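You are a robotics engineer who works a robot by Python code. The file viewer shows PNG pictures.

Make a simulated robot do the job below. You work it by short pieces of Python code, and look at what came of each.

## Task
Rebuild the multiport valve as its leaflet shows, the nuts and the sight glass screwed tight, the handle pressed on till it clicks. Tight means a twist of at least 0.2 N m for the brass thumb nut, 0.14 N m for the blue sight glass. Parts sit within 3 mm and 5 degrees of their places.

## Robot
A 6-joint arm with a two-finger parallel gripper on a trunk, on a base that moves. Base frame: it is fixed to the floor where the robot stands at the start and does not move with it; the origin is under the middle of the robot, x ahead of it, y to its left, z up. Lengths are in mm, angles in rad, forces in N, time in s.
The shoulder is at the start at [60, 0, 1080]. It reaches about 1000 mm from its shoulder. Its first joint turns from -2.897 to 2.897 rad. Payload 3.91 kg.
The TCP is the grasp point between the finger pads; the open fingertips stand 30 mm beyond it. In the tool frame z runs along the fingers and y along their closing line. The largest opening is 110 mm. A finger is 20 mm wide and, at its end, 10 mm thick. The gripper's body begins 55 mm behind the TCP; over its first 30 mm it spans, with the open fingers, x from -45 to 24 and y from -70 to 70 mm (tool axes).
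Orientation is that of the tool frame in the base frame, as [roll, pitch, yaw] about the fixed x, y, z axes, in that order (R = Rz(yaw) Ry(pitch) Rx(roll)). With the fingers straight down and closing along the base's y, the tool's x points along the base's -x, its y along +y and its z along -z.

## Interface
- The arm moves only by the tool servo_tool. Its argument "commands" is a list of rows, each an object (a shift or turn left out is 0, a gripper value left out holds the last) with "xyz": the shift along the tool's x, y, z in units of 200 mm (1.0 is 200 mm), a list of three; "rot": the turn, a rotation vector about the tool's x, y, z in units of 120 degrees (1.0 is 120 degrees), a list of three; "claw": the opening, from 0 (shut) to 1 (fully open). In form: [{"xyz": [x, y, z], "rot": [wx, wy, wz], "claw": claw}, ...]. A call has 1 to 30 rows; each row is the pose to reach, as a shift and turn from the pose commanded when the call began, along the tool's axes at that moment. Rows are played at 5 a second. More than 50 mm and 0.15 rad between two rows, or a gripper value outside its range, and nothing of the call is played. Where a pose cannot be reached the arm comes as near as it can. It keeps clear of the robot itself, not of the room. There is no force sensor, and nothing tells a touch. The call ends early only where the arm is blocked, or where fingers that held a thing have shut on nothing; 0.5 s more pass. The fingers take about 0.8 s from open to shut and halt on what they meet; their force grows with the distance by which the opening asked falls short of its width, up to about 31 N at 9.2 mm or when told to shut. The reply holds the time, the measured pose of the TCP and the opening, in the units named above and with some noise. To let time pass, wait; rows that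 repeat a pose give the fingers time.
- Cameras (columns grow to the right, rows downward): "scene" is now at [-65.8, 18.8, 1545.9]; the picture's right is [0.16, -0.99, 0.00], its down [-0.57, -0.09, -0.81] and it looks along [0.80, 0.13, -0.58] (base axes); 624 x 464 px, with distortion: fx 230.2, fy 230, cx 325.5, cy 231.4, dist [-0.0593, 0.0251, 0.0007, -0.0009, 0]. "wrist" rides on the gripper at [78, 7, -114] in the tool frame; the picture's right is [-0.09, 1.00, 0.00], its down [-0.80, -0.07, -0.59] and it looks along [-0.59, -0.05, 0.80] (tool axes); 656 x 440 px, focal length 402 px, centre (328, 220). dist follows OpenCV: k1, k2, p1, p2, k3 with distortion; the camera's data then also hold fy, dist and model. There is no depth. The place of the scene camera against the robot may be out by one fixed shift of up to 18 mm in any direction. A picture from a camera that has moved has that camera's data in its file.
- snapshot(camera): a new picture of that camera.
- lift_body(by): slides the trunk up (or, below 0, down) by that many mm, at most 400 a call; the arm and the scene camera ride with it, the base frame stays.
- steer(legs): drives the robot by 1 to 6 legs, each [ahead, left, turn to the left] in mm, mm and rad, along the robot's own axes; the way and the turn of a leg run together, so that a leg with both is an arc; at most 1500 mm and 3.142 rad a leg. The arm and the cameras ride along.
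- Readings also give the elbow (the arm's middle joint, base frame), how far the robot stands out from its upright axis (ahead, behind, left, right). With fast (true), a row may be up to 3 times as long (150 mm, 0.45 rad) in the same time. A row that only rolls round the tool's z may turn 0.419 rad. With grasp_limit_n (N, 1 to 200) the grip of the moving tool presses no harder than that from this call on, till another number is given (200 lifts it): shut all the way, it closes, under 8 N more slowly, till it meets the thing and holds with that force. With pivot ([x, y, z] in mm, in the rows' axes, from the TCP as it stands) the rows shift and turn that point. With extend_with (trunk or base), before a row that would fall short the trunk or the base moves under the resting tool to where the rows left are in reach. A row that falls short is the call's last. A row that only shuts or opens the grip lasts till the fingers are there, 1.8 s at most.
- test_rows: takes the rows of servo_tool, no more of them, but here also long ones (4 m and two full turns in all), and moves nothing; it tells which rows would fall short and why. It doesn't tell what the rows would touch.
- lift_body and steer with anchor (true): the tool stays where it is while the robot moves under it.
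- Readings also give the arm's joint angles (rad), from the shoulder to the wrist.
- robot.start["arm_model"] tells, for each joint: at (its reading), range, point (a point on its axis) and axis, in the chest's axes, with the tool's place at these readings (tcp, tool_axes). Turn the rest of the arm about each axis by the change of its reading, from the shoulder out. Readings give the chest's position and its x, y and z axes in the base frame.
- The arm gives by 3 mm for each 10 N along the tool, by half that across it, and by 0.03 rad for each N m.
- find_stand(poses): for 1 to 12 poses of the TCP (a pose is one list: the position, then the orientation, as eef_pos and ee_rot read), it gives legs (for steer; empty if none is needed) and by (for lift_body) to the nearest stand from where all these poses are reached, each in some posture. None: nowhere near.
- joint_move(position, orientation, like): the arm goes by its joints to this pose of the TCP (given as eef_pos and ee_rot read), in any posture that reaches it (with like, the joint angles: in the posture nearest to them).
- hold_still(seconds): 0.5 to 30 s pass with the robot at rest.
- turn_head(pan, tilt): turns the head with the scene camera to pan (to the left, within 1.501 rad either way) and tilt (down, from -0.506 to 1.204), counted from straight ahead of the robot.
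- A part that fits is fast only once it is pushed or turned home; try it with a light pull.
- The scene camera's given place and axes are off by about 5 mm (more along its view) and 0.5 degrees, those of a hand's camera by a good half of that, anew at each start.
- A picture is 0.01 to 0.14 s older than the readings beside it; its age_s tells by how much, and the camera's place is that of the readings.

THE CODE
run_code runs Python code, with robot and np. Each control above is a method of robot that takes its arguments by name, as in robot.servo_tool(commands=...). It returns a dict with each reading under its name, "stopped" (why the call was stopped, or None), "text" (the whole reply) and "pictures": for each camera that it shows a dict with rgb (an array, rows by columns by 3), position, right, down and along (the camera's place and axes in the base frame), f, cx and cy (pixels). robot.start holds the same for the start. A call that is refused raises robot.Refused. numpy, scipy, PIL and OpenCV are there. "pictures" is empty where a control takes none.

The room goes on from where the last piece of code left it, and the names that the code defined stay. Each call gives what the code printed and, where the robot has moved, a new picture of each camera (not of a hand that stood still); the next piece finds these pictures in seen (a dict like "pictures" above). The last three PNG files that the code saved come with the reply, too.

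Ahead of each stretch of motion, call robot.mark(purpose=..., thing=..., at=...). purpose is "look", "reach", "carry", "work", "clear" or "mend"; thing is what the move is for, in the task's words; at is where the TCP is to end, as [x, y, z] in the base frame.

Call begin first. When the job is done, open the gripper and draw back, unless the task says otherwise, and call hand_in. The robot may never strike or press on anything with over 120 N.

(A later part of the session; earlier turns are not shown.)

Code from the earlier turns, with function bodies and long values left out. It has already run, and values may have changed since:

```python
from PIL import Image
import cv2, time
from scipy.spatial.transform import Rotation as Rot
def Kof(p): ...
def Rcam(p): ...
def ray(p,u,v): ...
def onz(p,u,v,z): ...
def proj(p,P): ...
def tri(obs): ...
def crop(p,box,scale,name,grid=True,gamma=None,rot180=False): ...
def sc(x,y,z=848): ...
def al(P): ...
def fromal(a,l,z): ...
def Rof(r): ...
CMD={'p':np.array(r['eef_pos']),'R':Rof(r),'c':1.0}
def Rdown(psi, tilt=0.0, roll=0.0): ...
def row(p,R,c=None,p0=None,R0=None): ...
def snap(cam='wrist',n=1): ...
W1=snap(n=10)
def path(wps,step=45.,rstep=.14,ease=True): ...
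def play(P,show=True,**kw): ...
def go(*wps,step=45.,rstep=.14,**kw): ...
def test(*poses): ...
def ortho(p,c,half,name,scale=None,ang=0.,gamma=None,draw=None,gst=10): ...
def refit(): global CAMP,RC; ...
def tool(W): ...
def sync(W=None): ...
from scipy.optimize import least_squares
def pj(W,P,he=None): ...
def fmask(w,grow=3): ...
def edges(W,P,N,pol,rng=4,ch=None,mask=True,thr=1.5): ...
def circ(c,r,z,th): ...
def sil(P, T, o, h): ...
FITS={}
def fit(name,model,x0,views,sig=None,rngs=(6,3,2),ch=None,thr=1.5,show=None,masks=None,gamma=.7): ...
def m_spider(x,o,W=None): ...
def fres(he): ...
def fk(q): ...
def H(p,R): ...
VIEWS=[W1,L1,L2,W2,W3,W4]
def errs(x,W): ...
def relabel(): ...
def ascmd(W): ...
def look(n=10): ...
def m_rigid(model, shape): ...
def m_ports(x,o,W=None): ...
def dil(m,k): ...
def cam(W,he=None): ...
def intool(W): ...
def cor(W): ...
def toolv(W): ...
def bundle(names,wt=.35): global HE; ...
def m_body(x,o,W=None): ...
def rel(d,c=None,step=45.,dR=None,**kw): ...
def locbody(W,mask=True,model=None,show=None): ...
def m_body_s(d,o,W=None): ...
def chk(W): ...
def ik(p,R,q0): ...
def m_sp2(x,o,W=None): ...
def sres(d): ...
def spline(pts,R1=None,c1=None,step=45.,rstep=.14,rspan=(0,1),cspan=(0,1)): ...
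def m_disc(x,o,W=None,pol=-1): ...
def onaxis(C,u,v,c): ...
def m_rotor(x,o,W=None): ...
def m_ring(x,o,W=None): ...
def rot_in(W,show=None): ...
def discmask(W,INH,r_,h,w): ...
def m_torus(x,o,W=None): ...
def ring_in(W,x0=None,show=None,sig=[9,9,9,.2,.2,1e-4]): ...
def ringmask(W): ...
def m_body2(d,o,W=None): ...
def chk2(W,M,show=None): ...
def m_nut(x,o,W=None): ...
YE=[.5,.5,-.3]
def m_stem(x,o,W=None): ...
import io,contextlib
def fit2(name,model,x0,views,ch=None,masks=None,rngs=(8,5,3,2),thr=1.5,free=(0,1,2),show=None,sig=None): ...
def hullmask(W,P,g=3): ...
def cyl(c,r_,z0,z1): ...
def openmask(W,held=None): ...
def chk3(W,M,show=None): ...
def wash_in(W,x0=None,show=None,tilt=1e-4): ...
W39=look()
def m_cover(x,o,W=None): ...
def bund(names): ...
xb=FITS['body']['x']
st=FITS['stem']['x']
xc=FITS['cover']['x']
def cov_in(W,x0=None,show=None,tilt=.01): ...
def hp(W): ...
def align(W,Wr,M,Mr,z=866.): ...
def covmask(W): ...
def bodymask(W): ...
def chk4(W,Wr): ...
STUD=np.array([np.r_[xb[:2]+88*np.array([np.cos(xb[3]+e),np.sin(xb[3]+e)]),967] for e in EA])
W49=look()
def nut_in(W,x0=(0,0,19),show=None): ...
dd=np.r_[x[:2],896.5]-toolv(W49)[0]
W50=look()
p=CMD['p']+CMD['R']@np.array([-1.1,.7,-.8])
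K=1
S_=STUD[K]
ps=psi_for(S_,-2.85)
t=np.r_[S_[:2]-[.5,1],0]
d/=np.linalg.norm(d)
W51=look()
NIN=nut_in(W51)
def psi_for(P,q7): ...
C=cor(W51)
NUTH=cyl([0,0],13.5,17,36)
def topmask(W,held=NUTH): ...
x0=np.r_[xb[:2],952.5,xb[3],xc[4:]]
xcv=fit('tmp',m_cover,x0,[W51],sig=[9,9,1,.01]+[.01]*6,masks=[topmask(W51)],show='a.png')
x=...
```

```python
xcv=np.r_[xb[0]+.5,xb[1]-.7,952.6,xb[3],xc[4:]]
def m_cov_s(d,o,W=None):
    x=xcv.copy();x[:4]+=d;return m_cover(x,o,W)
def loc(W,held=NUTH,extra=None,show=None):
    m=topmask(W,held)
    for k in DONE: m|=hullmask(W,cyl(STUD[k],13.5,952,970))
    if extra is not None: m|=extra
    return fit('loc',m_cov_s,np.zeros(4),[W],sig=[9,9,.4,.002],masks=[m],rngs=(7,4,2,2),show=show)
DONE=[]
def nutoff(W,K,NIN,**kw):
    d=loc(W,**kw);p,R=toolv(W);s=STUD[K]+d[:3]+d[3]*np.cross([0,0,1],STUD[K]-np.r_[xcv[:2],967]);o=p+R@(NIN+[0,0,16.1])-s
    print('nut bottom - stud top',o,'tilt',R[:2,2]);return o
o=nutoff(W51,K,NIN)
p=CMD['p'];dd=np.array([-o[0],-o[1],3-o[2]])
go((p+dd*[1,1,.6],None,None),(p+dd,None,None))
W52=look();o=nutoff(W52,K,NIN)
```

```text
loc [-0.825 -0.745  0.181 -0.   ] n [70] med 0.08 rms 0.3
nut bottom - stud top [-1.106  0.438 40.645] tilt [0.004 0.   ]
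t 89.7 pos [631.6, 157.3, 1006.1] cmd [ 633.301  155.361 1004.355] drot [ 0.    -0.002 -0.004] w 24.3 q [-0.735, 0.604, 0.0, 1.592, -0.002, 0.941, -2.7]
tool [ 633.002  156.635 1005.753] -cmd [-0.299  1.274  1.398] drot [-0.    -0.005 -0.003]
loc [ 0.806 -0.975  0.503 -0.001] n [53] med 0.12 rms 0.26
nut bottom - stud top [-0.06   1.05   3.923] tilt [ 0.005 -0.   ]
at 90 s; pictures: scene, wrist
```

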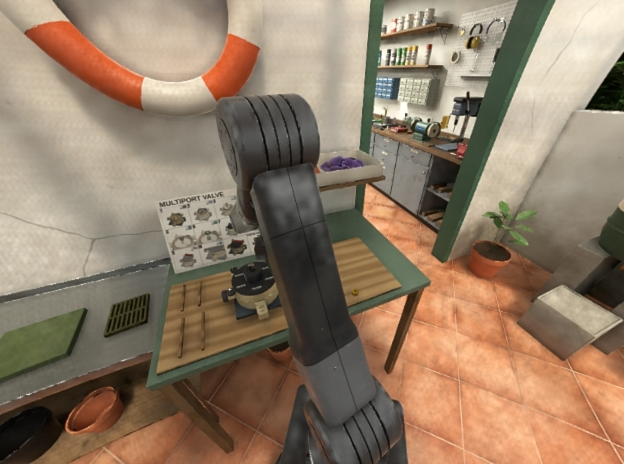

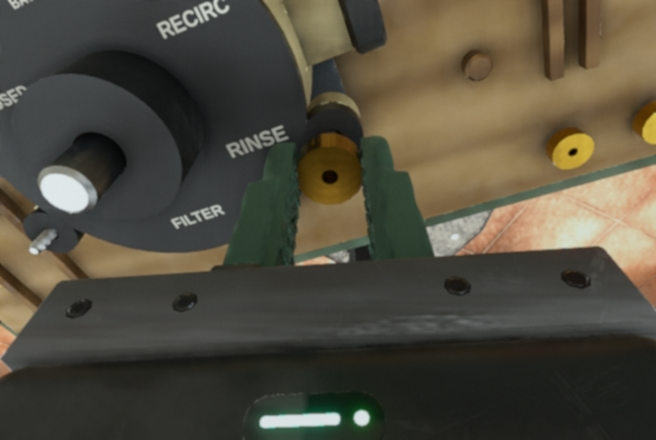

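```python
p=CMD['p']+[0,-.8,0]
go((p+[0,0,-2.5],Rdown(ps+.1),None),(p+[0,0,-8],Rdown(ps+.2),None,3));ps+=.2
W53=look();NIN2=nut_in(W53);o=nutoff(W53,K,NIN2)
```

```text
t 90.6 pos [632.4, 156.0, 999.3] cmd [633.301 154.561 996.355] drot [ 0.006 -0.001  0.002] w 24.3 q [-0.726, 0.618, 0.0, 1.597, 0.003, 0.923, -2.918]
tool [632.116 155.772 999.013] -cmd [-1.185  1.211  2.658] drot [ 0.006 -0.002  0.003]
nut top in tool [-0.498 -0.241 19.56 ] world [631.597 155.874 979.452]
loc [-1.359 -0.03   1.806  0.002] n [47] med 0.13 rms 0.31
nut bottom - stud top [ 0.132 -0.807 -5.454] tilt [0.002 0.006]
at 91 s; pictures: scene, wrist
```

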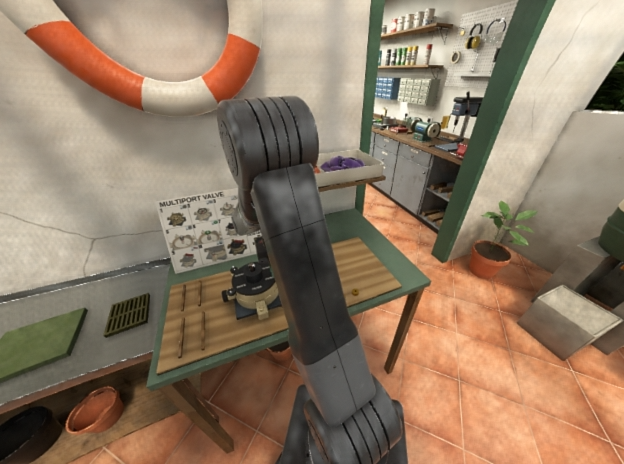

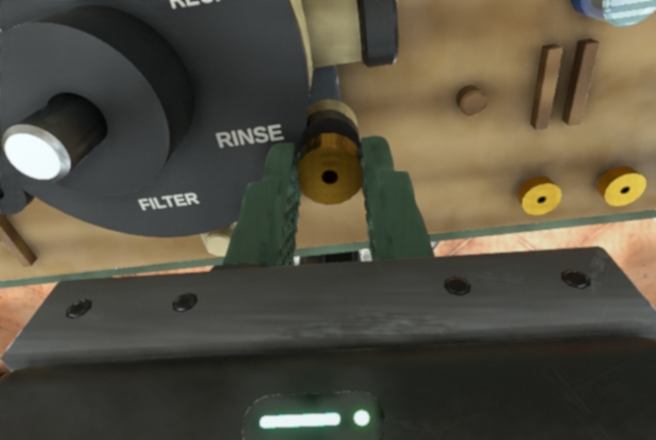

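```python
def turn_rows(ang,dz=0.,c=None,rs=.4,dxy=(0,0)):
    n=int(np.ceil(abs(ang)/rs));p0,R0=CMD['p'],CMD['R']
    return [(p0+np.array([dxy[0],dxy[1],dz])*i/n,R0@Rot.from_euler('z',ang*i/n).as_matrix(),CMD['c'] if c is None else c) for i in range(1,n+1)]
robot.mark(purpose="work",thing="brass thumb nut",at=[S_[0],S_[1],987])
P=[(CMD['p']+[0,0,-1.5],CMD['R'],0.)]+[(p+[0,0,-1.5],R,c) for p,R,c in turn_rows(2.9,-1.0)]
try: r=play(P)
except robot.Refused as e: print('refused',e)
W54=look();NIN2=nut_in(W54);o=nutoff(W54,K,NIN)
```

```text
t 93.1 pos [633.0, 155.6, 995.7] cmd [633.301 154.561 993.855] drot [ 0.005 -0.001 -0.001] w 24.3 q [-0.726, 0.625, 0.0, 1.597, 0.007, 0.915, -0.016]
tool [633.563 156.649 994.377] -cmd [0.262 2.088 0.522] drot [ 0.004  0.001 -0.   ]
nut top in tool [ 0.675 -0.082 17.534] world [633.095 156.207 976.841]
loc [ 0.479  0.375  0.511 -0.002] n [57] med 0.12 rms 0.28
nut bottom - stud top [ 0.458 -0.647 -7.463] tilt [-0.001  0.004]
at 93 s; pictures: scene, wrist
```

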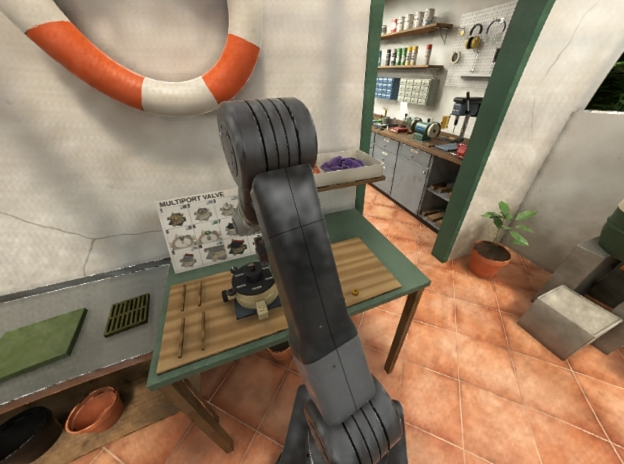

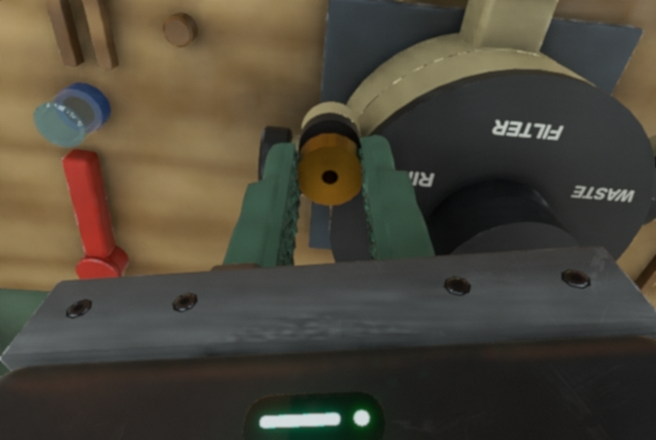

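```python
r=play(turn_rows(2.9,-4.0))
W55=look();NIN2=nut_in(W55);o=nutoff(W55,K,NIN)
def nutstrip(Ws,name='a.png'):
    Image.fromarray(np.hstack([crop(W,(285,95,375,215),min(5,1400/90/len(Ws)),name,gamma=.6) for W in Ws])).save(name)
nutstrip([W53,W54,W55])
```

```text
t 95.0 pos [632.0, 155.9, 992.6] cmd [633.301 154.561 989.855] drot [0.006 0.003 0.004] w 24.3 q [-0.726, 0.63, 0.0, 1.595, 0.007, 0.915, 2.878]
tool [632.146 157.312 992.077] -cmd [-1.155  2.751  2.222] drot [0.005 0.002 0.004]
nut top in tool [ 0.247 -0.266 18.428] world [632.031 157.75  973.651]
loc [-1.223  0.465 -0.029  0.003] n [43] med 0.09 rms 0.24
nut bottom - stud top [ 0.343  0.458 -9.22 ] tilt [-0.002  0.005]
at 95 s; pictures: scene, wrist, a.png
```

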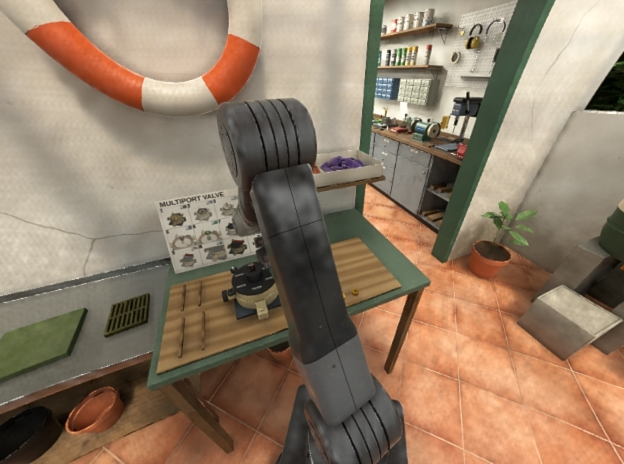

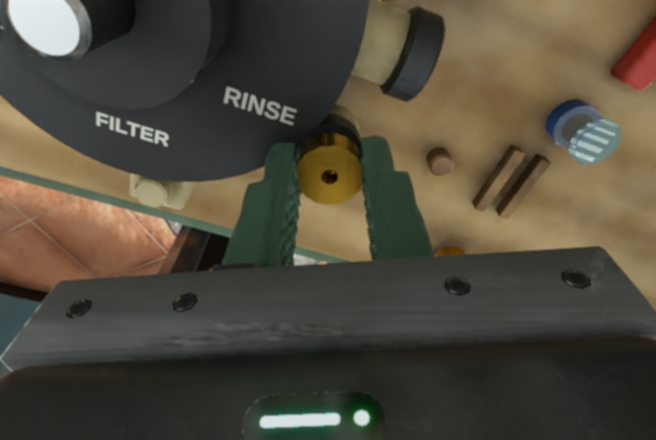

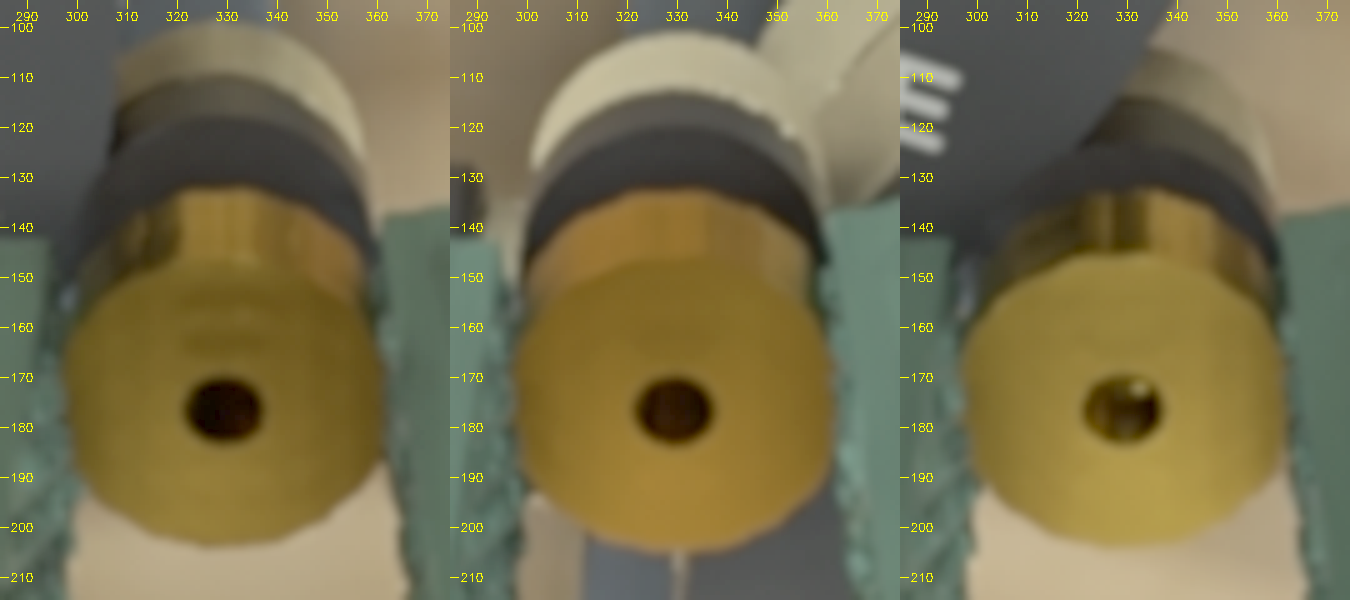

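```python
def regrip(back=5.8,dz=1.2,dxy=(0,0),wopen=34,**kw):
    P=[(CMD['p']+[0,0,dz],CMD['R'],wopen/110)]
    play([(CMD['p'],CMD['R'],wopen/110)]+[(p,R,wopen/110) for p,R,c in turn_rows(-back,dz,dxy=dxy)],**kw)
regrip()
W56=look();NIN=nut_in(W56,(0,0,17.5));o=nutoff(W56,K,NIN)
assert np.hypot(*NIN[:2])<2.2
go((None,None,0.),show=False)
r=play(turn_rows(4.0,-3.8))
W57=look();NIN2=nut_in(W57);o=nutoff(W57,K,NIN)
nutstrip([W55,W56,W57])
```

```text
t 99.2 pos [633.6, 155.1, 992.5] cmd [633.301 154.561 991.055] drot [0.005 0.001 0.003] w 34.2 q [-0.724, 0.63, 0.0, 1.597, 0.007, 0.913, -2.922]
tool [633.732 155.168 994.113] -cmd [0.432 0.607 3.057] drot [0.005 0.003 0.002]
nut top in tool [-0.227 -1.691 17.607] world [632.674 156.641 976.516]
loc [-0.907 -0.333  2.653  0.   ] n [41] med 0.15 rms 0.33
nut bottom - stud top [ 0.815  0.258 -9.237] tilt [-0.003  0.005]
t 102.9 pos [631.1, 157.2, 991.4] cmd [633.301 154.561 987.255] drot [-0.002  0.006  0.004] w 24.2 q [-0.728, 0.635, 0.0, 1.593, 0.005, 0.918, 1.086]
tool [631.677 157.264 990.479] -cmd [-1.623  2.703  3.224] drot [-0.001  0.007  0.   ]
nut top in tool [-1.787 -0.096 17.906] world [633.183 156.518 972.562]
loc [ 0.196 -0.639 -0.209 -0.001] n [42] med 0.06 rms 0.11
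nut bottom - stud top [ -1.801  -0.581 -10.014] tilt [-0.007 -0.001]
at 103 s; pictures: scene, wrist, a.png
```

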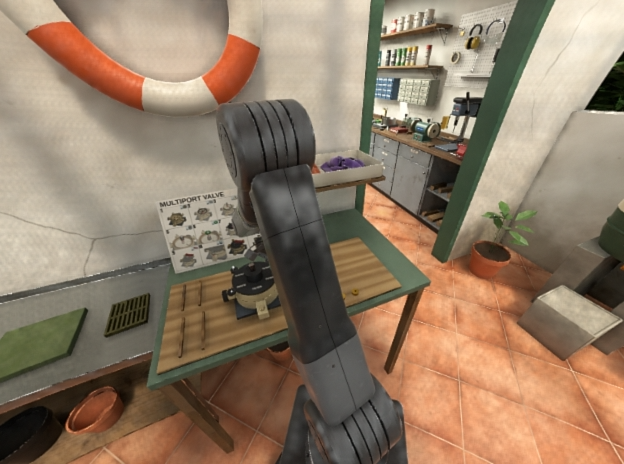

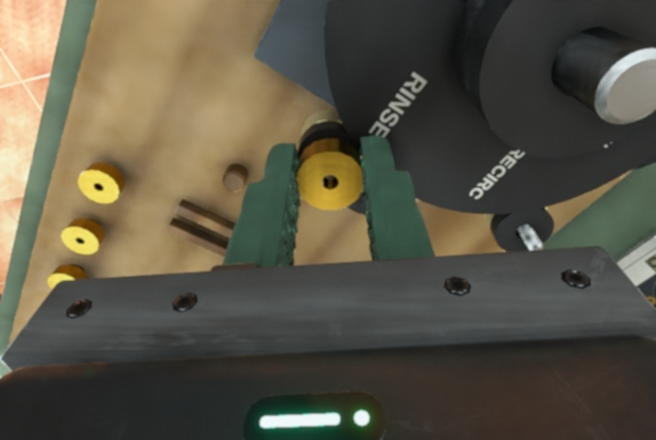

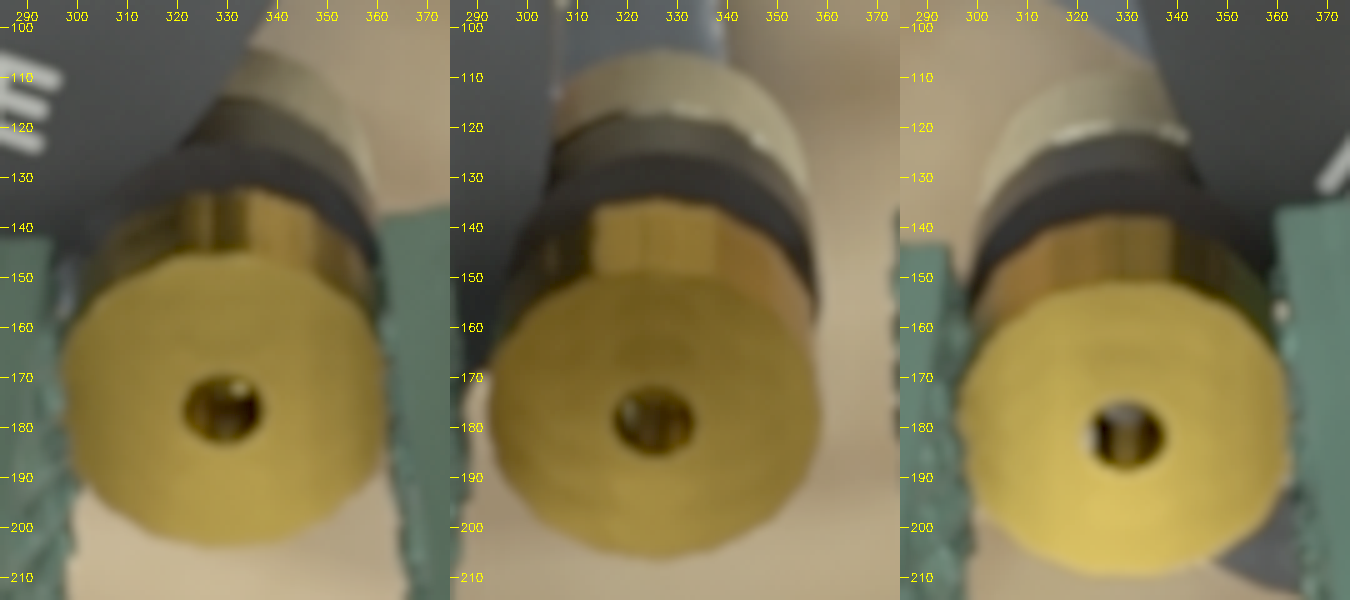

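```python
r=play(turn_rows(1.8,0))
W58=look();NIN=nut_in(W58,NIN2);o=nutoff(W58,K,NIN)
rel([0,0,5])
W59=look();NIN2=nut_in(W59,NIN);o=nutoff(W59,K,NIN)
nutstrip([W55,W58,W59])
def m_cyl(x,o,W=None):
    cx,cy,z,ro,h=x;b=np.arctan2(cy-o[1],cx-o[0]);P,T=circ((cx,cy),ro,z-h,b+np.pi+np.radians(np.arange(-70,71,10.)));return P,T,1
for W,n_ in((W1,'n4'),(W1,'n2'),(W57,'n2'),(W39,'n1')):
    x=fit('tmp',m_nut,FITS[n_]['x'],[W],sig=[9,9,.01,.1,.1],ch=YE);fit('tmp',m_cyl,np.r_[x[:4],13],[W],sig=[1e-3]*4+[9],ch=[0,0,1])
```

```text
t 104.2 pos [633.3, 158.6, 990.6] cmd [633.301 154.561 987.255] drot [ 0.005 -0.001  0.006] w 24.2 q [-0.728, 0.634, 0.0, 1.597, 0.005, 0.904, 2.88]
tool [634.237 158.149 990.288] -cmd [0.936 3.588 3.032] drot [ 0.006 -0.002  0.005]
nut top in tool [-1.787 -0.119 18.002] world [633.182 156.839 972.275]
loc [ 0.05  -0.002  0.393 -0.   ] n [37] med 0.13 rms 0.24
nut bottom - stud top [  0.472   0.139 -11.218] tilt [0.002 0.006]
t 104.7 pos [633.3, 158.6, 990.6] cmd [633.301 154.561 992.255] drot [ 0.005 -0.001  0.004] w 24.2 q [-0.728, 0.63, 0.0, 1.6, 0.005, 0.904, 2.88]
tool [634.161 158.177 990.308] -cmd [ 0.86   3.616 -1.948] drot [ 0.006 -0.002  0.005]
nut top in tool [-3.642 -0.174 21.583] world [632.028 155.378 968.704]
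loc [-0.034  0.019  0.372  0.   ] n [38] med 0.12 rms 0.25
nut bottom - stud top [  0.468   0.147 -11.176] tilt [0.002 0.006]
tmp [ 677.53  -103.055  877.608   13.182    2.489] n [54] med 0.13 rms 0.16
tmp [ 677.53  -103.055  877.608   13.182   10.134] n [15] med 0.68 rms 0.71
tmp [620.134  -9.628 877.23   13.243   2.374] n [54] med 0.15 rms 0.16
tmp [620.134  -9.628 877.23   13.243   9.58 ] n [15] med 0.27 rms 0.43
tmp [619.82   -9.013 877.23   13.101   2.507] n [54] med 0.08 rms 0.14
tmp [619.82   -9.013 877.23   13.101   9.657] n [15] med 0.1 rms 0.27
tmp [592.007  35.034 876.642  13.258   2.423] n [54] med 0.1 rms 0.16
tmp [592.007  35.034 876.642  13.258   9.998] n [12] med 0.23 rms 0.64
at 105 s; pictures: scene, wrist, a.png
```

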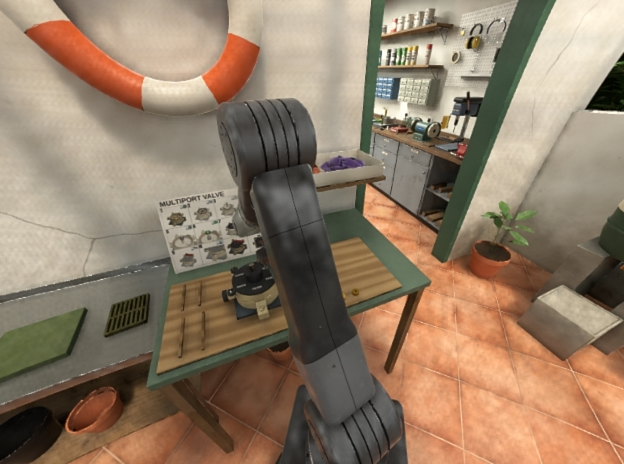

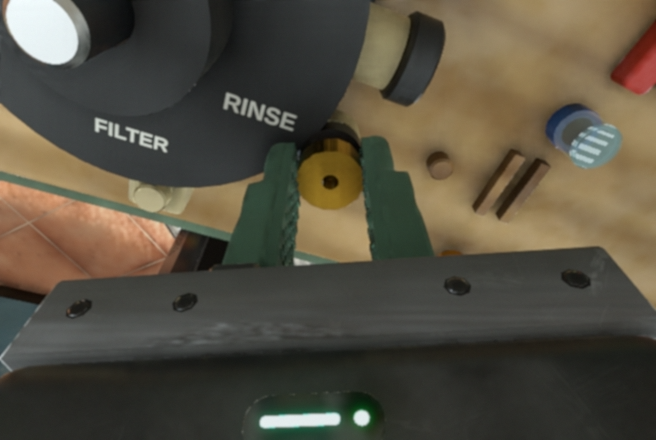

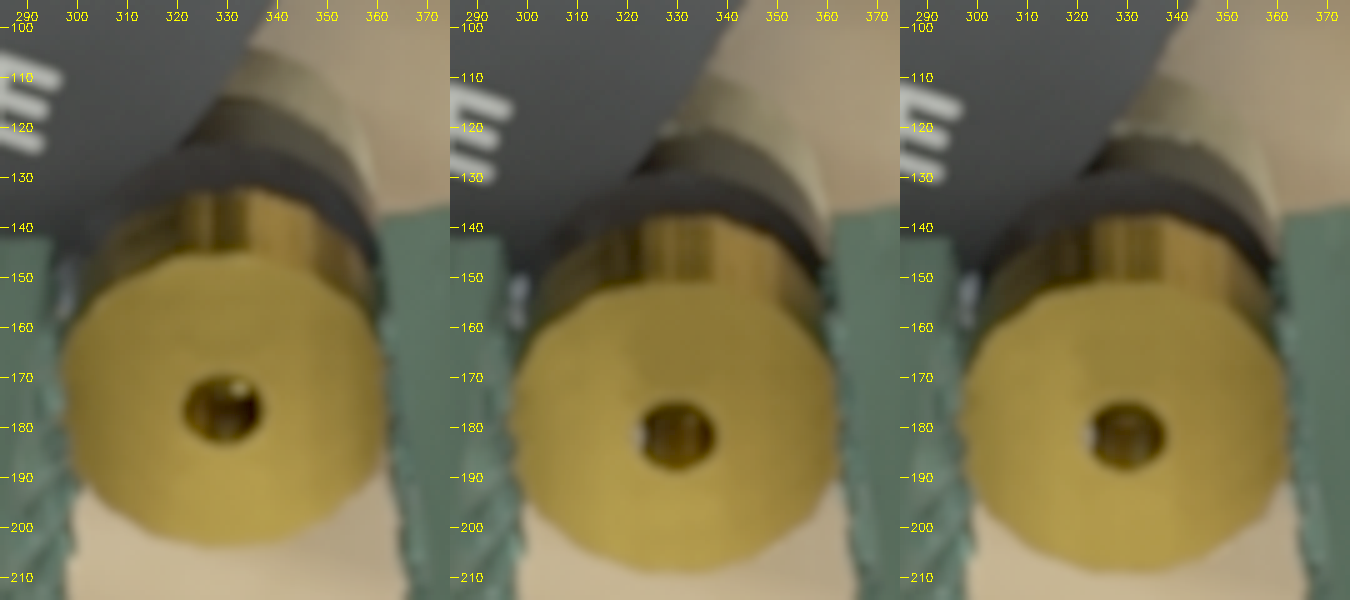

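```python
def m_nut2(x,o,W=None):
    cx,cy,z,ro,ri=x;b=np.arctan2(cy-o[1],cx-o[0]);P2,T2=circ((cx,cy),ri,z,np.radians(np.arange(0,360,15.)));return P2,-T2,-1
def hole(W,z=18.):
    # the nut's hole in the tool frame, on the plane z
    p,R=toolv(W);best=None
    g=cv2.GaussianBlur(W['f32']@np.array(YE,np.float32),(0,0),3)-cv2.GaussianBlur(W['f32']@np.array(YE,np.float32),(0,0),9);sub=g[163:194,316:344];v,u=np.unravel_index(sub.argmin(),sub.shape)
    c=onz(cor(W),u+316,v+163,p[2]-z)
    with contextlib.redirect_stdout(io.StringIO()): x=fit('tmp',m_nut2,np.r_[c,13,2.9],[W],sig=[9,9,.001,1,.2],ch=YE,rngs=(4,3,2),thr=.8)
    return R.T@(x[:3]-p)
def lag(r): return Rot.from_matrix(Rof(r)@CMD['R'].T).as_rotvec()[2]
def status(W):
    with contextlib.redirect_stdout(io.StringIO()): d=loc(W)
    p,R=toolv(W);h=hole(W);print('   TCP z by picture %.2f'%(p[2]-d[2]),'hole in tool',h,'roll lag by picture %.4f'%(Rot.from_matrix(R@CMD['R'].T).as_rotvec()[2]-d[3]));return h
regrip(dz=-3,dxy=(-.6,1.3))
W60=look(6);status(W60)
go((None,None,0.),show=False)
r=play(turn_rows(2.9,-1.))
W61=look(6);status(W61)
if lag(r)<.011:
    r=play(turn_rows(2.9,-1.));W62=look();status(W62);nutstrip([W58,W61,W62])
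```

```text
t 108.6 pos [631.8, 156.6, 989.8] cmd [632.701 155.861 989.255] drot [-0.002  0.001  0.005] w 34.2 q [-0.73, 0.635, 0.0, 1.599, -0.002, 0.908, -2.913]
tool [632.816 157.21  990.506] -cmd [0.115 1.349 1.251] drot [-0.001  0.     0.004]
   TCP z by picture 988.75 hole in tool [-1.715 -0.459 18.001] roll lag by picture 0.0017
t 111.8 pos [632.0, 156.2, 989.4] cmd [632.701 155.861 988.255] drot [-0.002 -0.    -0.   ] w 25.0 q [-0.73, 0.635, 0.0, 1.6, -0.002, 0.906, -0.009]
tool [632.457 155.938 989.791] -cmd [-0.243  0.077  1.536] drot [-0.001  0.    -0.001]
   TCP z by picture 988.63 hole in tool [-1.365 -0.209 17.999] roll lag by picture 0.0014
t 114.0 pos [632.0, 155.9, 988.4] cmd [632.701 155.861 987.255] drot [ 0.001  0.002 -0.003] w 24.3 q [-0.728, 0.637, 0.0, 1.6, 0.002, 0.904, 2.892]
tool [632.369 155.82  988.941] -cmd [-0.332 -0.041  1.686] drot [ 0.002  0.001 -0.003]
   TCP z by picture 987.60 hole in tool [-0.639 -0.231 18.   ] roll lag by picture -0.0056
at 114 s; pictures: scene, wrist, a.png
```

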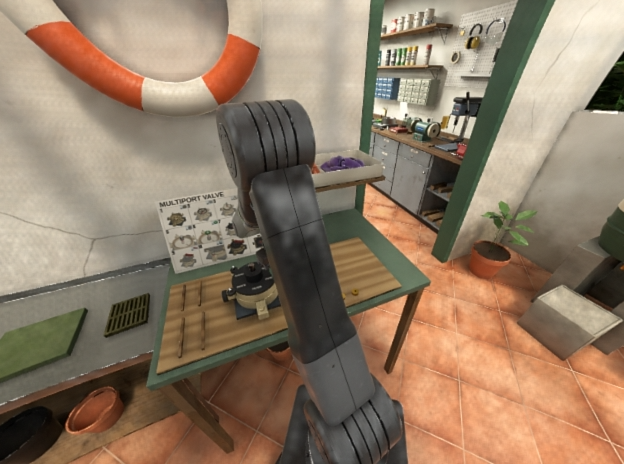

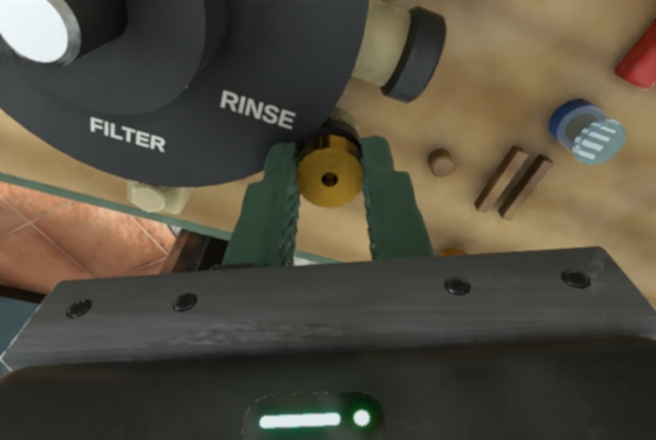

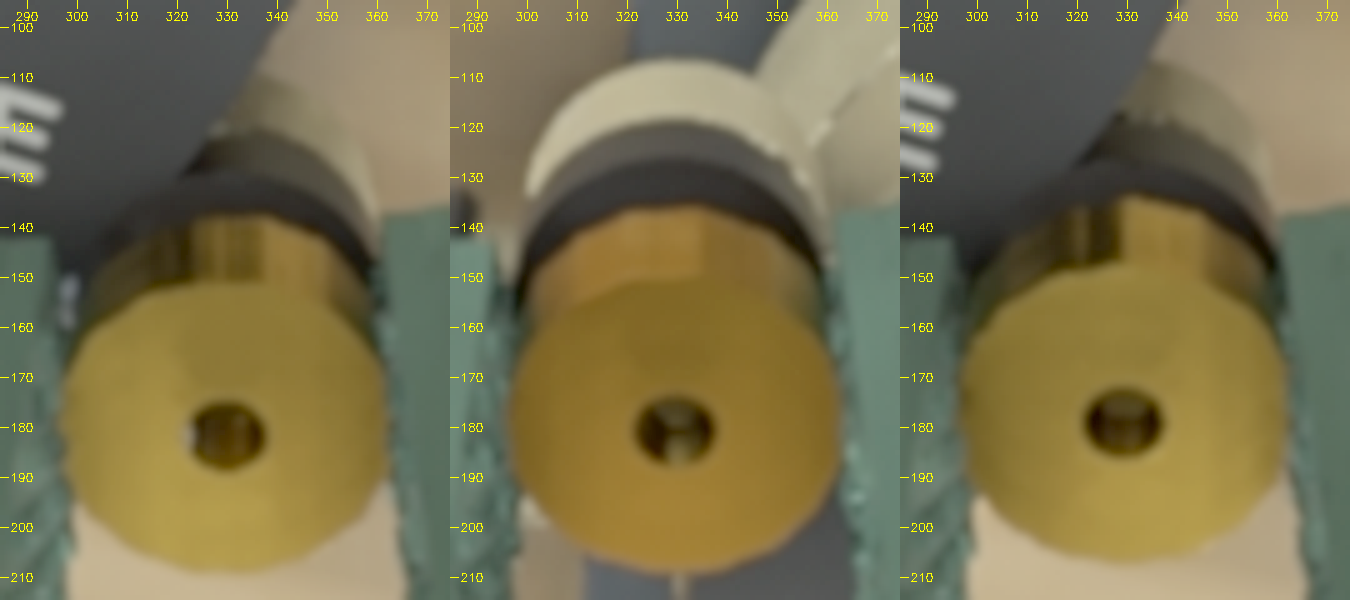

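```python
def nutz(W,K):
    with contextlib.redirect_stdout(io.StringIO()): d=loc(W)
    p,R=toolv(W);h=p+R@hole(W);o=cam(W)[0];s=STUD[K]+d[:3]+d[3]*np.cross([0,0,1],STUD[K]-np.r_[xcv[:2],967]);v=h-o
    t=((s-o)[:2]@v[:2])/(v[:2]@v[:2]);q=o+t*v;return q[2]-d[2]-xcv[2]
for n_,W in dict(W53=W53,W54=W54,W55=W55,W56=W56,W57=W57,W58=W58,W60=W60,W61=W61,W62=W62).items(): print(n_,round(nutz(W,K),2),W['q'][6])
S5=snap('scene',16)
a=crop(W57,(60,150,140,265),8,'a.png',gamma=.7);b=crop(W39,(25,180,105,295),8,'a.png',gamma=.7);Image.fromarray(np.hstack([a,b])).save('a.png')
```

```text
W53 25.5 -2.918
W54 22.94 -0.016
W55 20.12 2.878
W56 19.73 -2.922
W57 20.39 1.086
W58 18.9 2.88
W60 19.42 -2.913
W61 19.9 -0.009
W62 18.21 2.892
at 114 s; pictures: a.png
```

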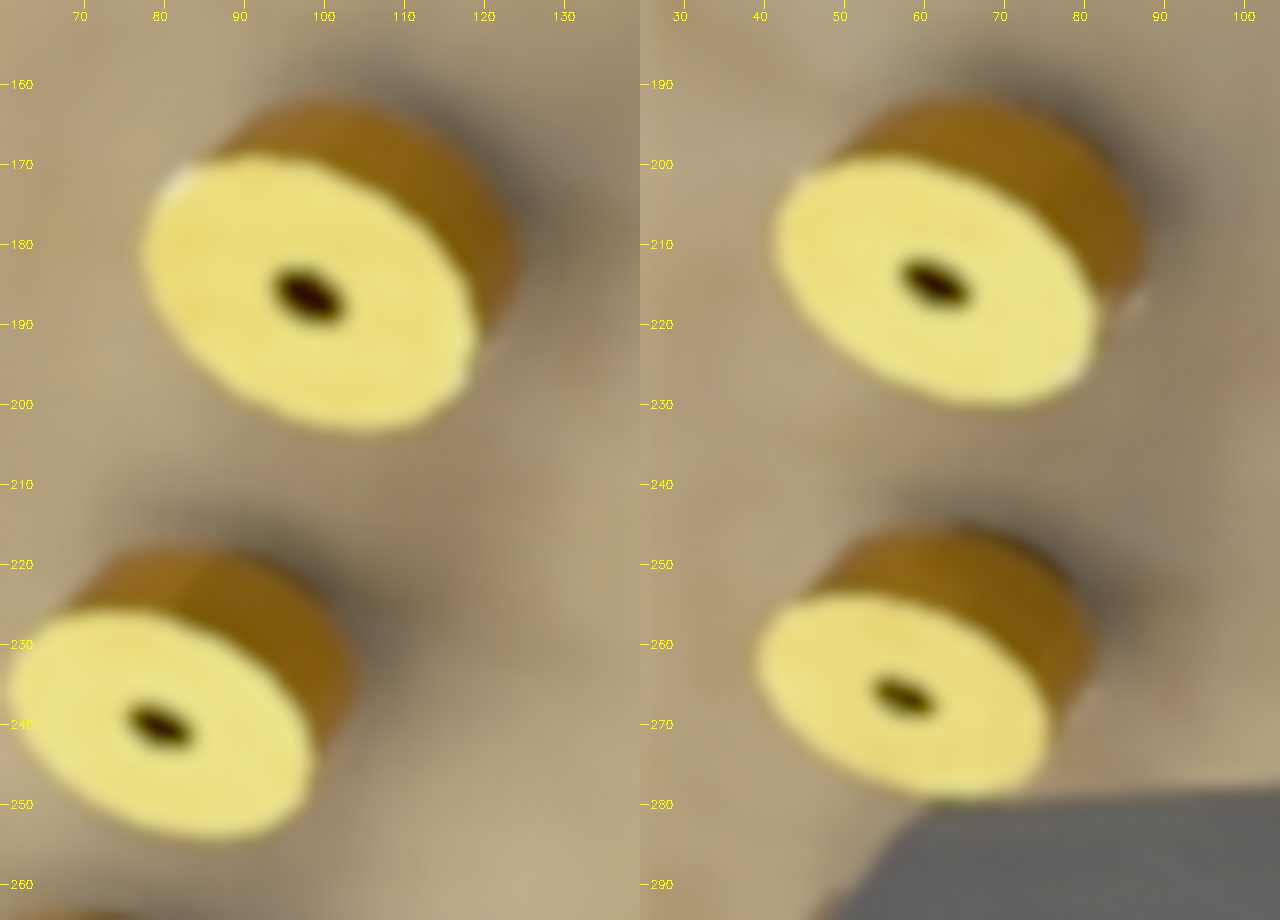

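```python
def stroke(K,segs=(2.9,2.9),back=5.8,dz=0.,dxy=(0,0),thr=.010,first=False):
    if not first:
        regrip(back,dz=dz,dxy=dxy,show=False);go((None,None,0.),show=False)
    Ws=[]
    for a in segs:
        r=play(turn_rows(a,-a/(2*np.pi)*1.05),show=False)
        with contextlib.redirect_stdout(io.StringIO()): W=look(6)
        print('t',r['t'],'q7',r['joint angles'][6],'w',r['gripper_width'],'dpos',(tool(W)[0]-CMD['p']).round(1),'lag %.4f'%lag(r),'nut z %.2f'%nutz(W,K),end='');status(W);Ws.append(W)
        if lag(r)>thr: return True,Ws
    return False,Ws
hit,Ws=stroke(K)
nutstrip([W62]+Ws)
```

```text
t 121.1 q7 -0.01 w 25.0 dpos [-0.5  1.  -0.9] lag 0.0017 nut z 18.76   TCP z by picture 986.40 hole in tool [-2.536 -0.173 17.989] roll lag by picture -0.0001
t 123.1 q7 2.892 w 24.4 dpos [-1.3 -0.  -0.2] lag -0.0005 nut z 17.22   TCP z by picture 985.48 hole in tool [-1.098 -0.274 18.002] roll lag by picture -0.0012
at 123 s; pictures: scene, wrist, a.png
```

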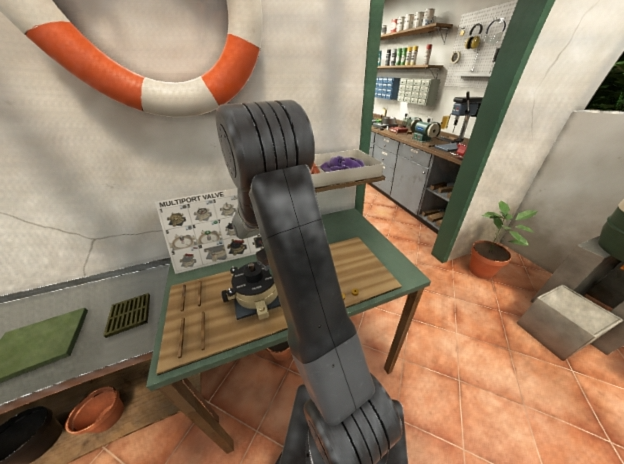

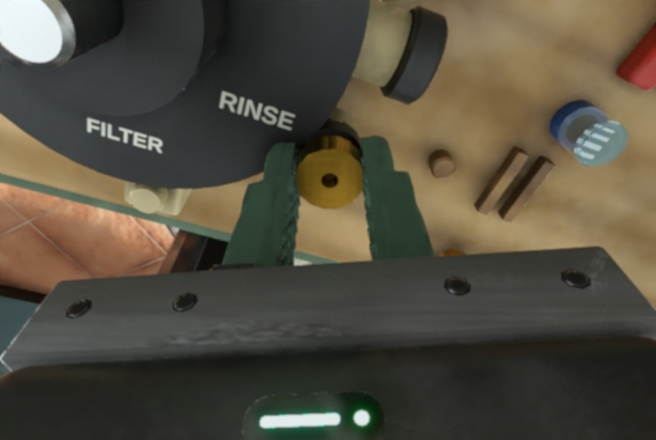

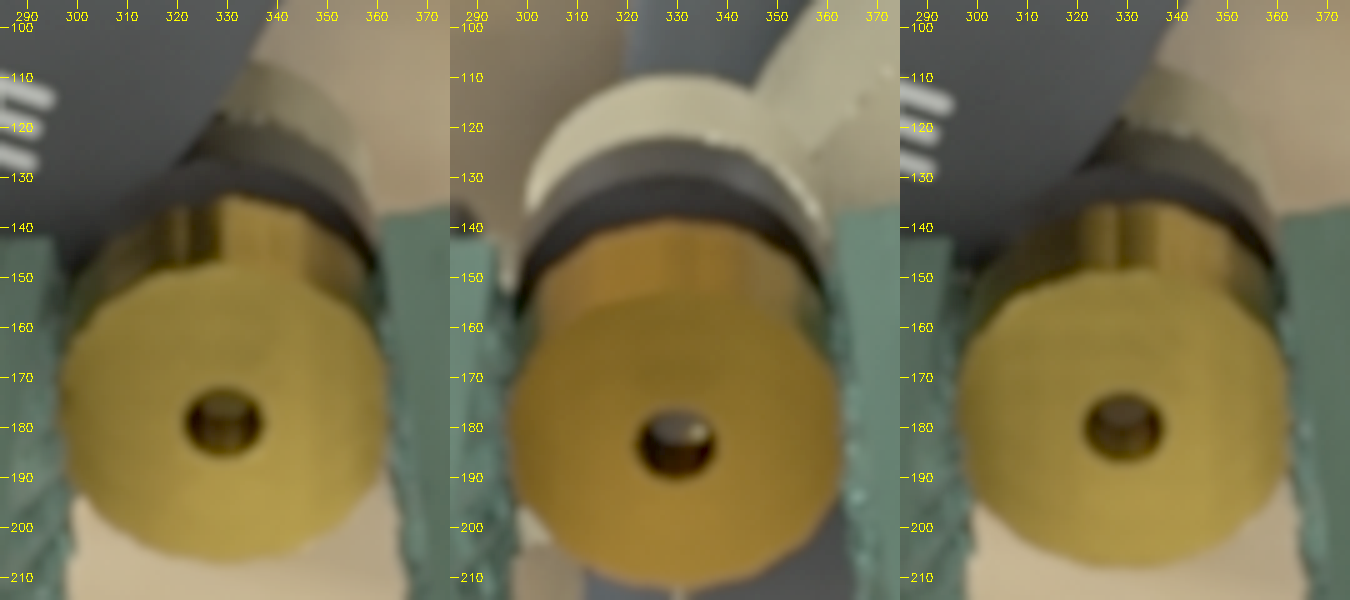

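```python
Wp=Ws[-1]
hit,Ws=stroke(K,dz=.5,dxy=(.5,0))
nutstrip([Wp]+Ws)
```

```text
t 130.6 q7 -0.012 w 25.0 dpos [-1.3  1.2  0.8] lag -0.0023 nut z 18.26   TCP z by picture 985.88 hole in tool [-2.307 -0.188 18.001] roll lag by picture -0.0016
t 132.6 q7 2.88 w 24.5 dpos [0.5 0.5 0.6] lag 0.0025 nut z 15.95   TCP z by picture 984.51 hole in tool [-1.628 -0.216 18.005] roll lag by picture 0.0037
at 133 s; pictures: scene, wrist, a.png
```

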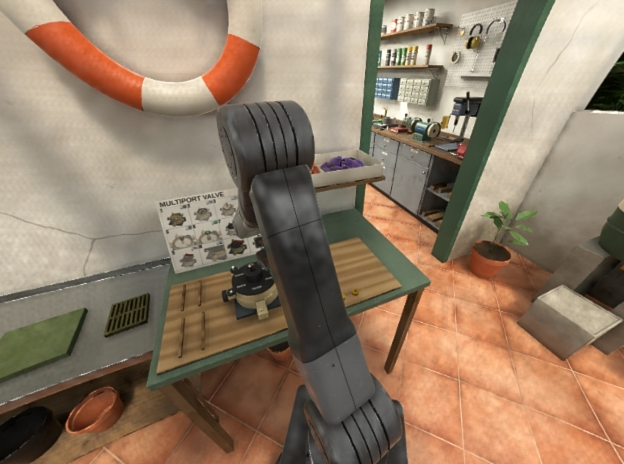

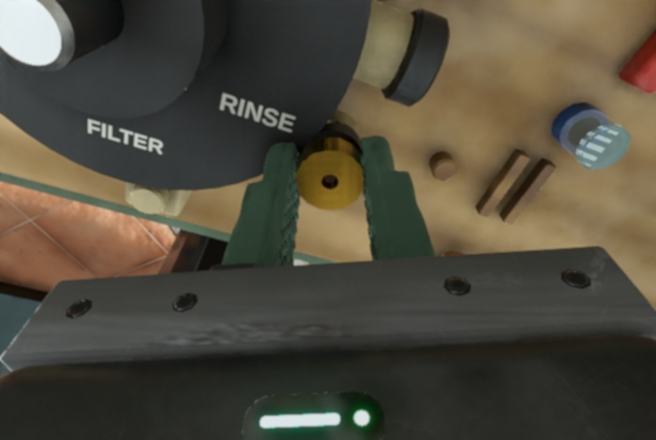

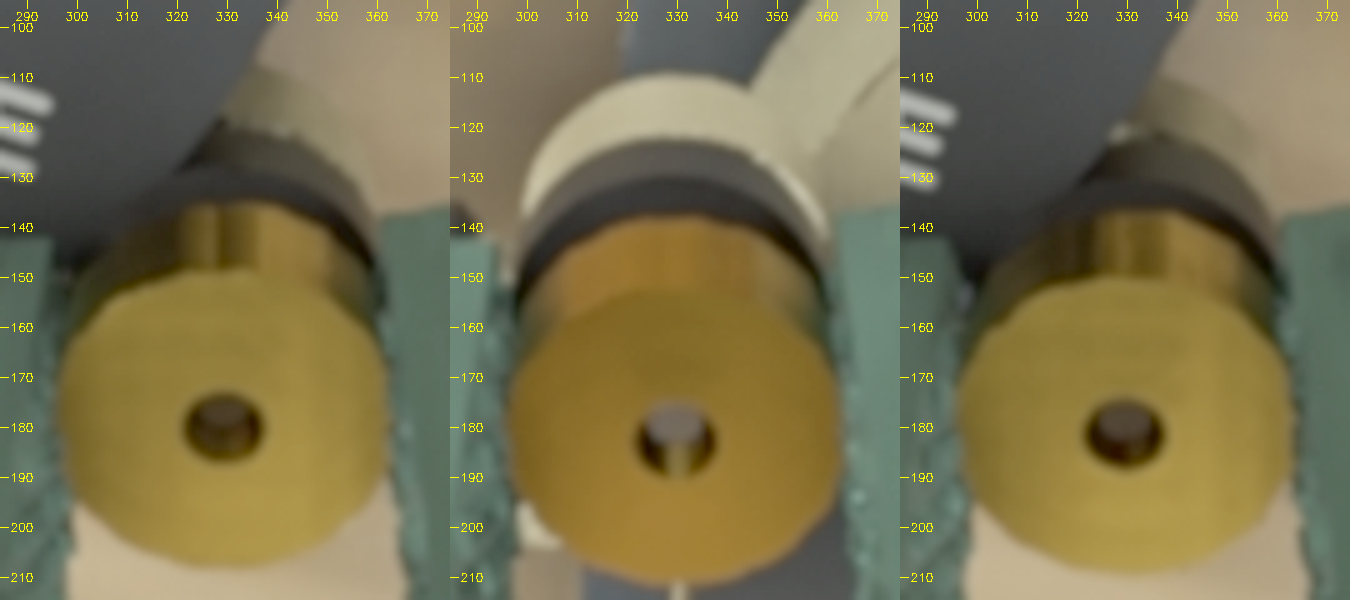

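```python
Wp=Ws[-1]
hit,Ws=stroke(K,segs=(2.0,1.9,1.9),dz=.8)
nutstrip([Wp]+Ws)
```

```text
t 139.2 q7 -0.911 w 24.5 dpos [-1.3 -1.   0.7] lag -0.0063 nut z 16.93   TCP z by picture 986.22 hole in tool [-2.729 -0.167 17.995] roll lag by picture -0.0054
t 141.1 q7 0.991 w 24.6 dpos [1.1 1.3 0.3] lag -0.0045 nut z 17.62   TCP z by picture 985.89 hole in tool [ 0.761 -0.173 18.001] roll lag by picture -0.0047
t 142.6 q7 2.885 w 24.8 dpos [0.4 0.9 1.6] lag 0.0035 nut z 16.29   TCP z by picture 985.85 hole in tool [-1.79  -0.1   17.994] roll lag by picture 0.0000
at 143 s; pictures: scene, wrist, a.png
```

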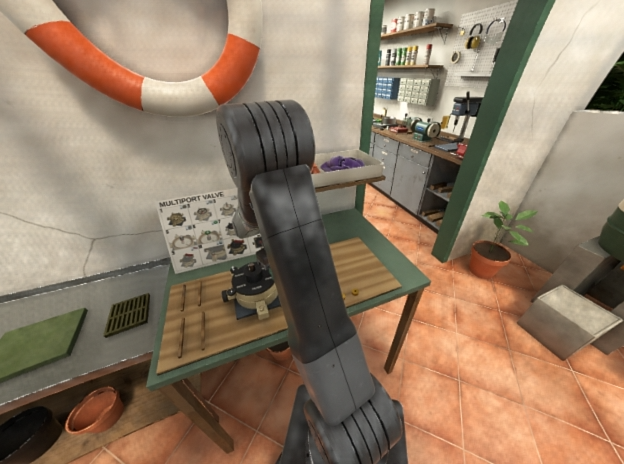

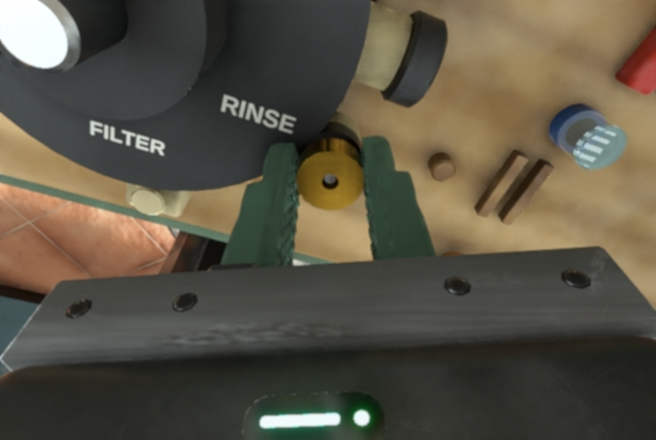

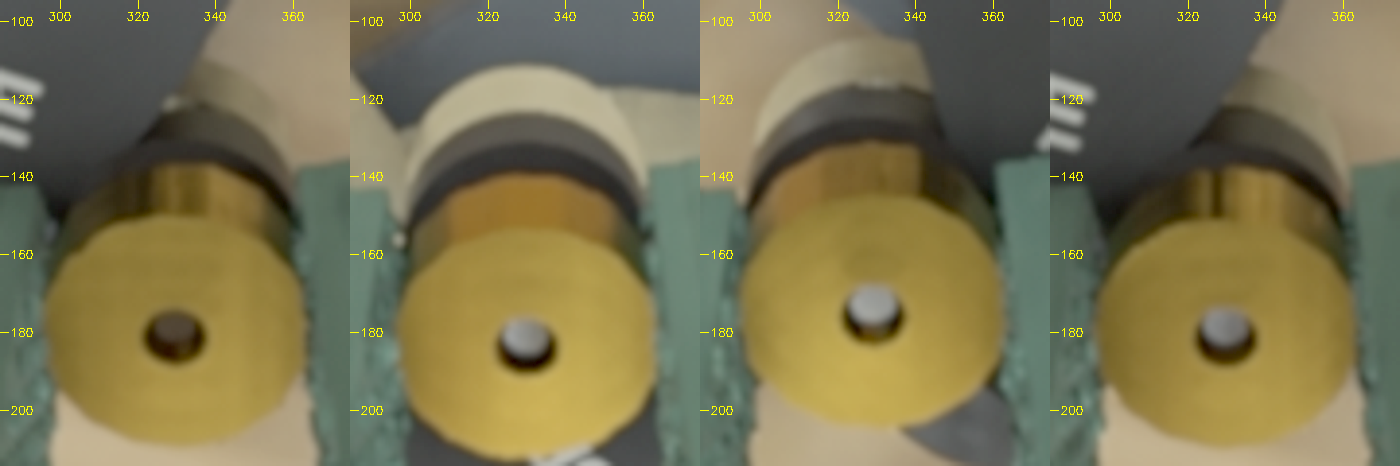

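```python
def facets(W,orders=(12,),z=18.):
    p,R=toolv(W);c=p+R@hole(W,z);th=np.radians(np.arange(0,360,2.));P,T=circ(c,12.9,c[2],th)
    e,n,ok=edges(W,P,T,-1,rng=2.5,ch=YE,mask=False,thr=1.);C=cor(W)
    q=np.array([onz(C,u,v,c[2]) for u,v in e[ok]])-c;rr=np.hypot(q[:,0],q[:,1]);t=np.arctan2(q[:,1],q[:,0]);out=[]
    for k in orders:
        A=np.c_[np.ones(len(t)),np.cos(t),np.sin(t),np.cos(2*t),np.sin(2*t),np.cos(3*t),np.sin(3*t),np.cos(k*t),np.sin(k*t)]
        s=least_squares(lambda x:A@x-rr,np.r_[13,np.zeros(8)],loss='soft_l1',f_scale=.08).x;out.append((k,round(np.hypot(*s[-2:]),3),round(np.degrees(np.arctan2(s[-1],s[-2])/k)%(360/k),1)))
    return out
print(facets(W50,range(9,21),17));print(facets(W56,range(9,21)))
i0=[i for i,W in enumerate(VIEWS) if W is W53][0]
for W in VIEWS[i0:]:
    R=toolv(W)[1];psi=np.degrees(np.arctan2(-R[1,0],-R[0,0]));f=facets(W,(12,14));print(W['q'][6],W['w'],f,'in hand',round((f[0][2]-psi)%30,1),round((f[1][2]-psi)%(360/14),1))
```

```text
[(9, np.float64(0.046), np.float64(15.8)), (10, np.float64(0.012), np.float64(25.5)), (11, np.float64(0.018), np.float64(7.1)), (12, np.float64(0.025), np.float64(12.7)), (13, np.float64(0.017), np.float64(1.9)), (14, np.float64(0.028), np.float64(21.3)), (15, np.float64(0.032), np.float64(20.6)), (16, np.float64(0.08), np.float64(21.3)), (17, np.float64(0.025), np.float64(11.2)), (18, np.float64(0.032), np.float64(8.4)), (19, np.float64(0.004), np.float64(3.3)), (20, np.float64(0.009), np.float64(16.2))]
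[(9, np.float64(3.02), np.float64(18.4)), (10, np.float64(1.579), np.float64(23.2)), (11, np.float64(0.908), np.float64(27.2)), (12, np.float64(0.565), np.float64(0.5)), (13, np.float64(0.376), np.float64(5.6)), (14, np.float64(0.266), np.float64(10.0)), (15, np.float64(0.197), np.float64(13.9)), (16, np.float64(0.153), np.float64(17.2)), (17, np.float64(0.123), np.float64(20.1)), (18, np.float64(0.101), np.float64(2.8)), (19, np.float64(0.083), np.float64(6.2)), (20, np.float64(0.068), np.float64(9.3))]
-2.918 24.3 [(12, np.float64(0.072), np.float64(0.1)), (14, np.float64(0.095), np.float64(7.3))] in hand 1.7 4.7
-0.016 24.3 [(12, np.float64(0.077), np.float64(10.2)), (14, np.float64(0.052), np.float64(22.6))] in hand 28.2 6.3
2.878 24.3 [(12, np.float64(0.054), np.float64(18.3)), (14, np.float64(0.051), np.float64(12.4))] in hand 22.2 7.7
-2.922 34.2 [(12, np.float64(0.565), np.float64(0.5)), (14, np.float64(0.266), np.float64(10.0))] in hand 2.2 7.4
1.086 24.2 [(12, np.float64(0.049), np.float64(23.9)), (14, np.float64(0.015), np.float64(19.4))] in hand 14.9 14.6
2.88 24.2 [(12, np.float64(0.078), np.float64(11.9)), (14, np.float64(0.029), np.float64(24.0))] in hand 15.7 19.2
2.88 24.2 [(12, np.float64(0.092), np.float64(12.8)), (14, np.float64(0.02), np.float64(18.5))] in hand 16.6 13.7
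-2.913 34.2 [(12, np.float64(0.049), np.float64(18.6)), (14, np.float64(0.133), np.float64(1.1))] in hand 20.2 24.1
-0.009 25.0 [(12, np.float64(0.007), np.float64(17.4)), (14, np.float64(0.034), np.float64(1.1))] in hand 5.4 10.6
2.892 24.3 [(12, np.float64(0.133), np.float64(11.6)), (14, np.float64(0.089), np.float64(6.4))] in hand 15.9 2.1
-0.01 25.0 [(12, np.float64(0.037), np.float64(20.9)), (14, np.float64(0.024), np.float64(15.4))] in hand 8.9 24.8
2.892 24.4 [(12, np.float64(0.049), np.float64(11.9)), (14, np.float64(0.014), np.float64(24.7))] in hand 16.0 20.3
-0.012 25.0 [(12, np.float64(0.028), np.float64(11.7)), (14, np.float64(0.1), np.float64(0.3))] in hand 29.7 9.8
2.88 24.5 [(12, np.float64(0.056), np.float64(12.0)), (14, np.float64(0.047), np.float64(25.5))] in hand 15.9 20.8
-0.911 24.5 [(12, np.float64(0.023), np.float64(25.6)), (14, np.float64(0.041), np.float64(20.2))] in hand 22.3 4.1
0.991 24.6 [(12, np.float64(0.023), np.float64(28.6)), (14, np.float64(0.014), np.float64(7.4))] in hand 14.1 22.9
2.885 24.8 [(12, np.float64(0.103), np.float64(6.6)), (14, np.float64(0.062), np.float64(18.9))] in hand 10.7 14.4
at 143 s; pictures: none, as the robot has not moved
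```

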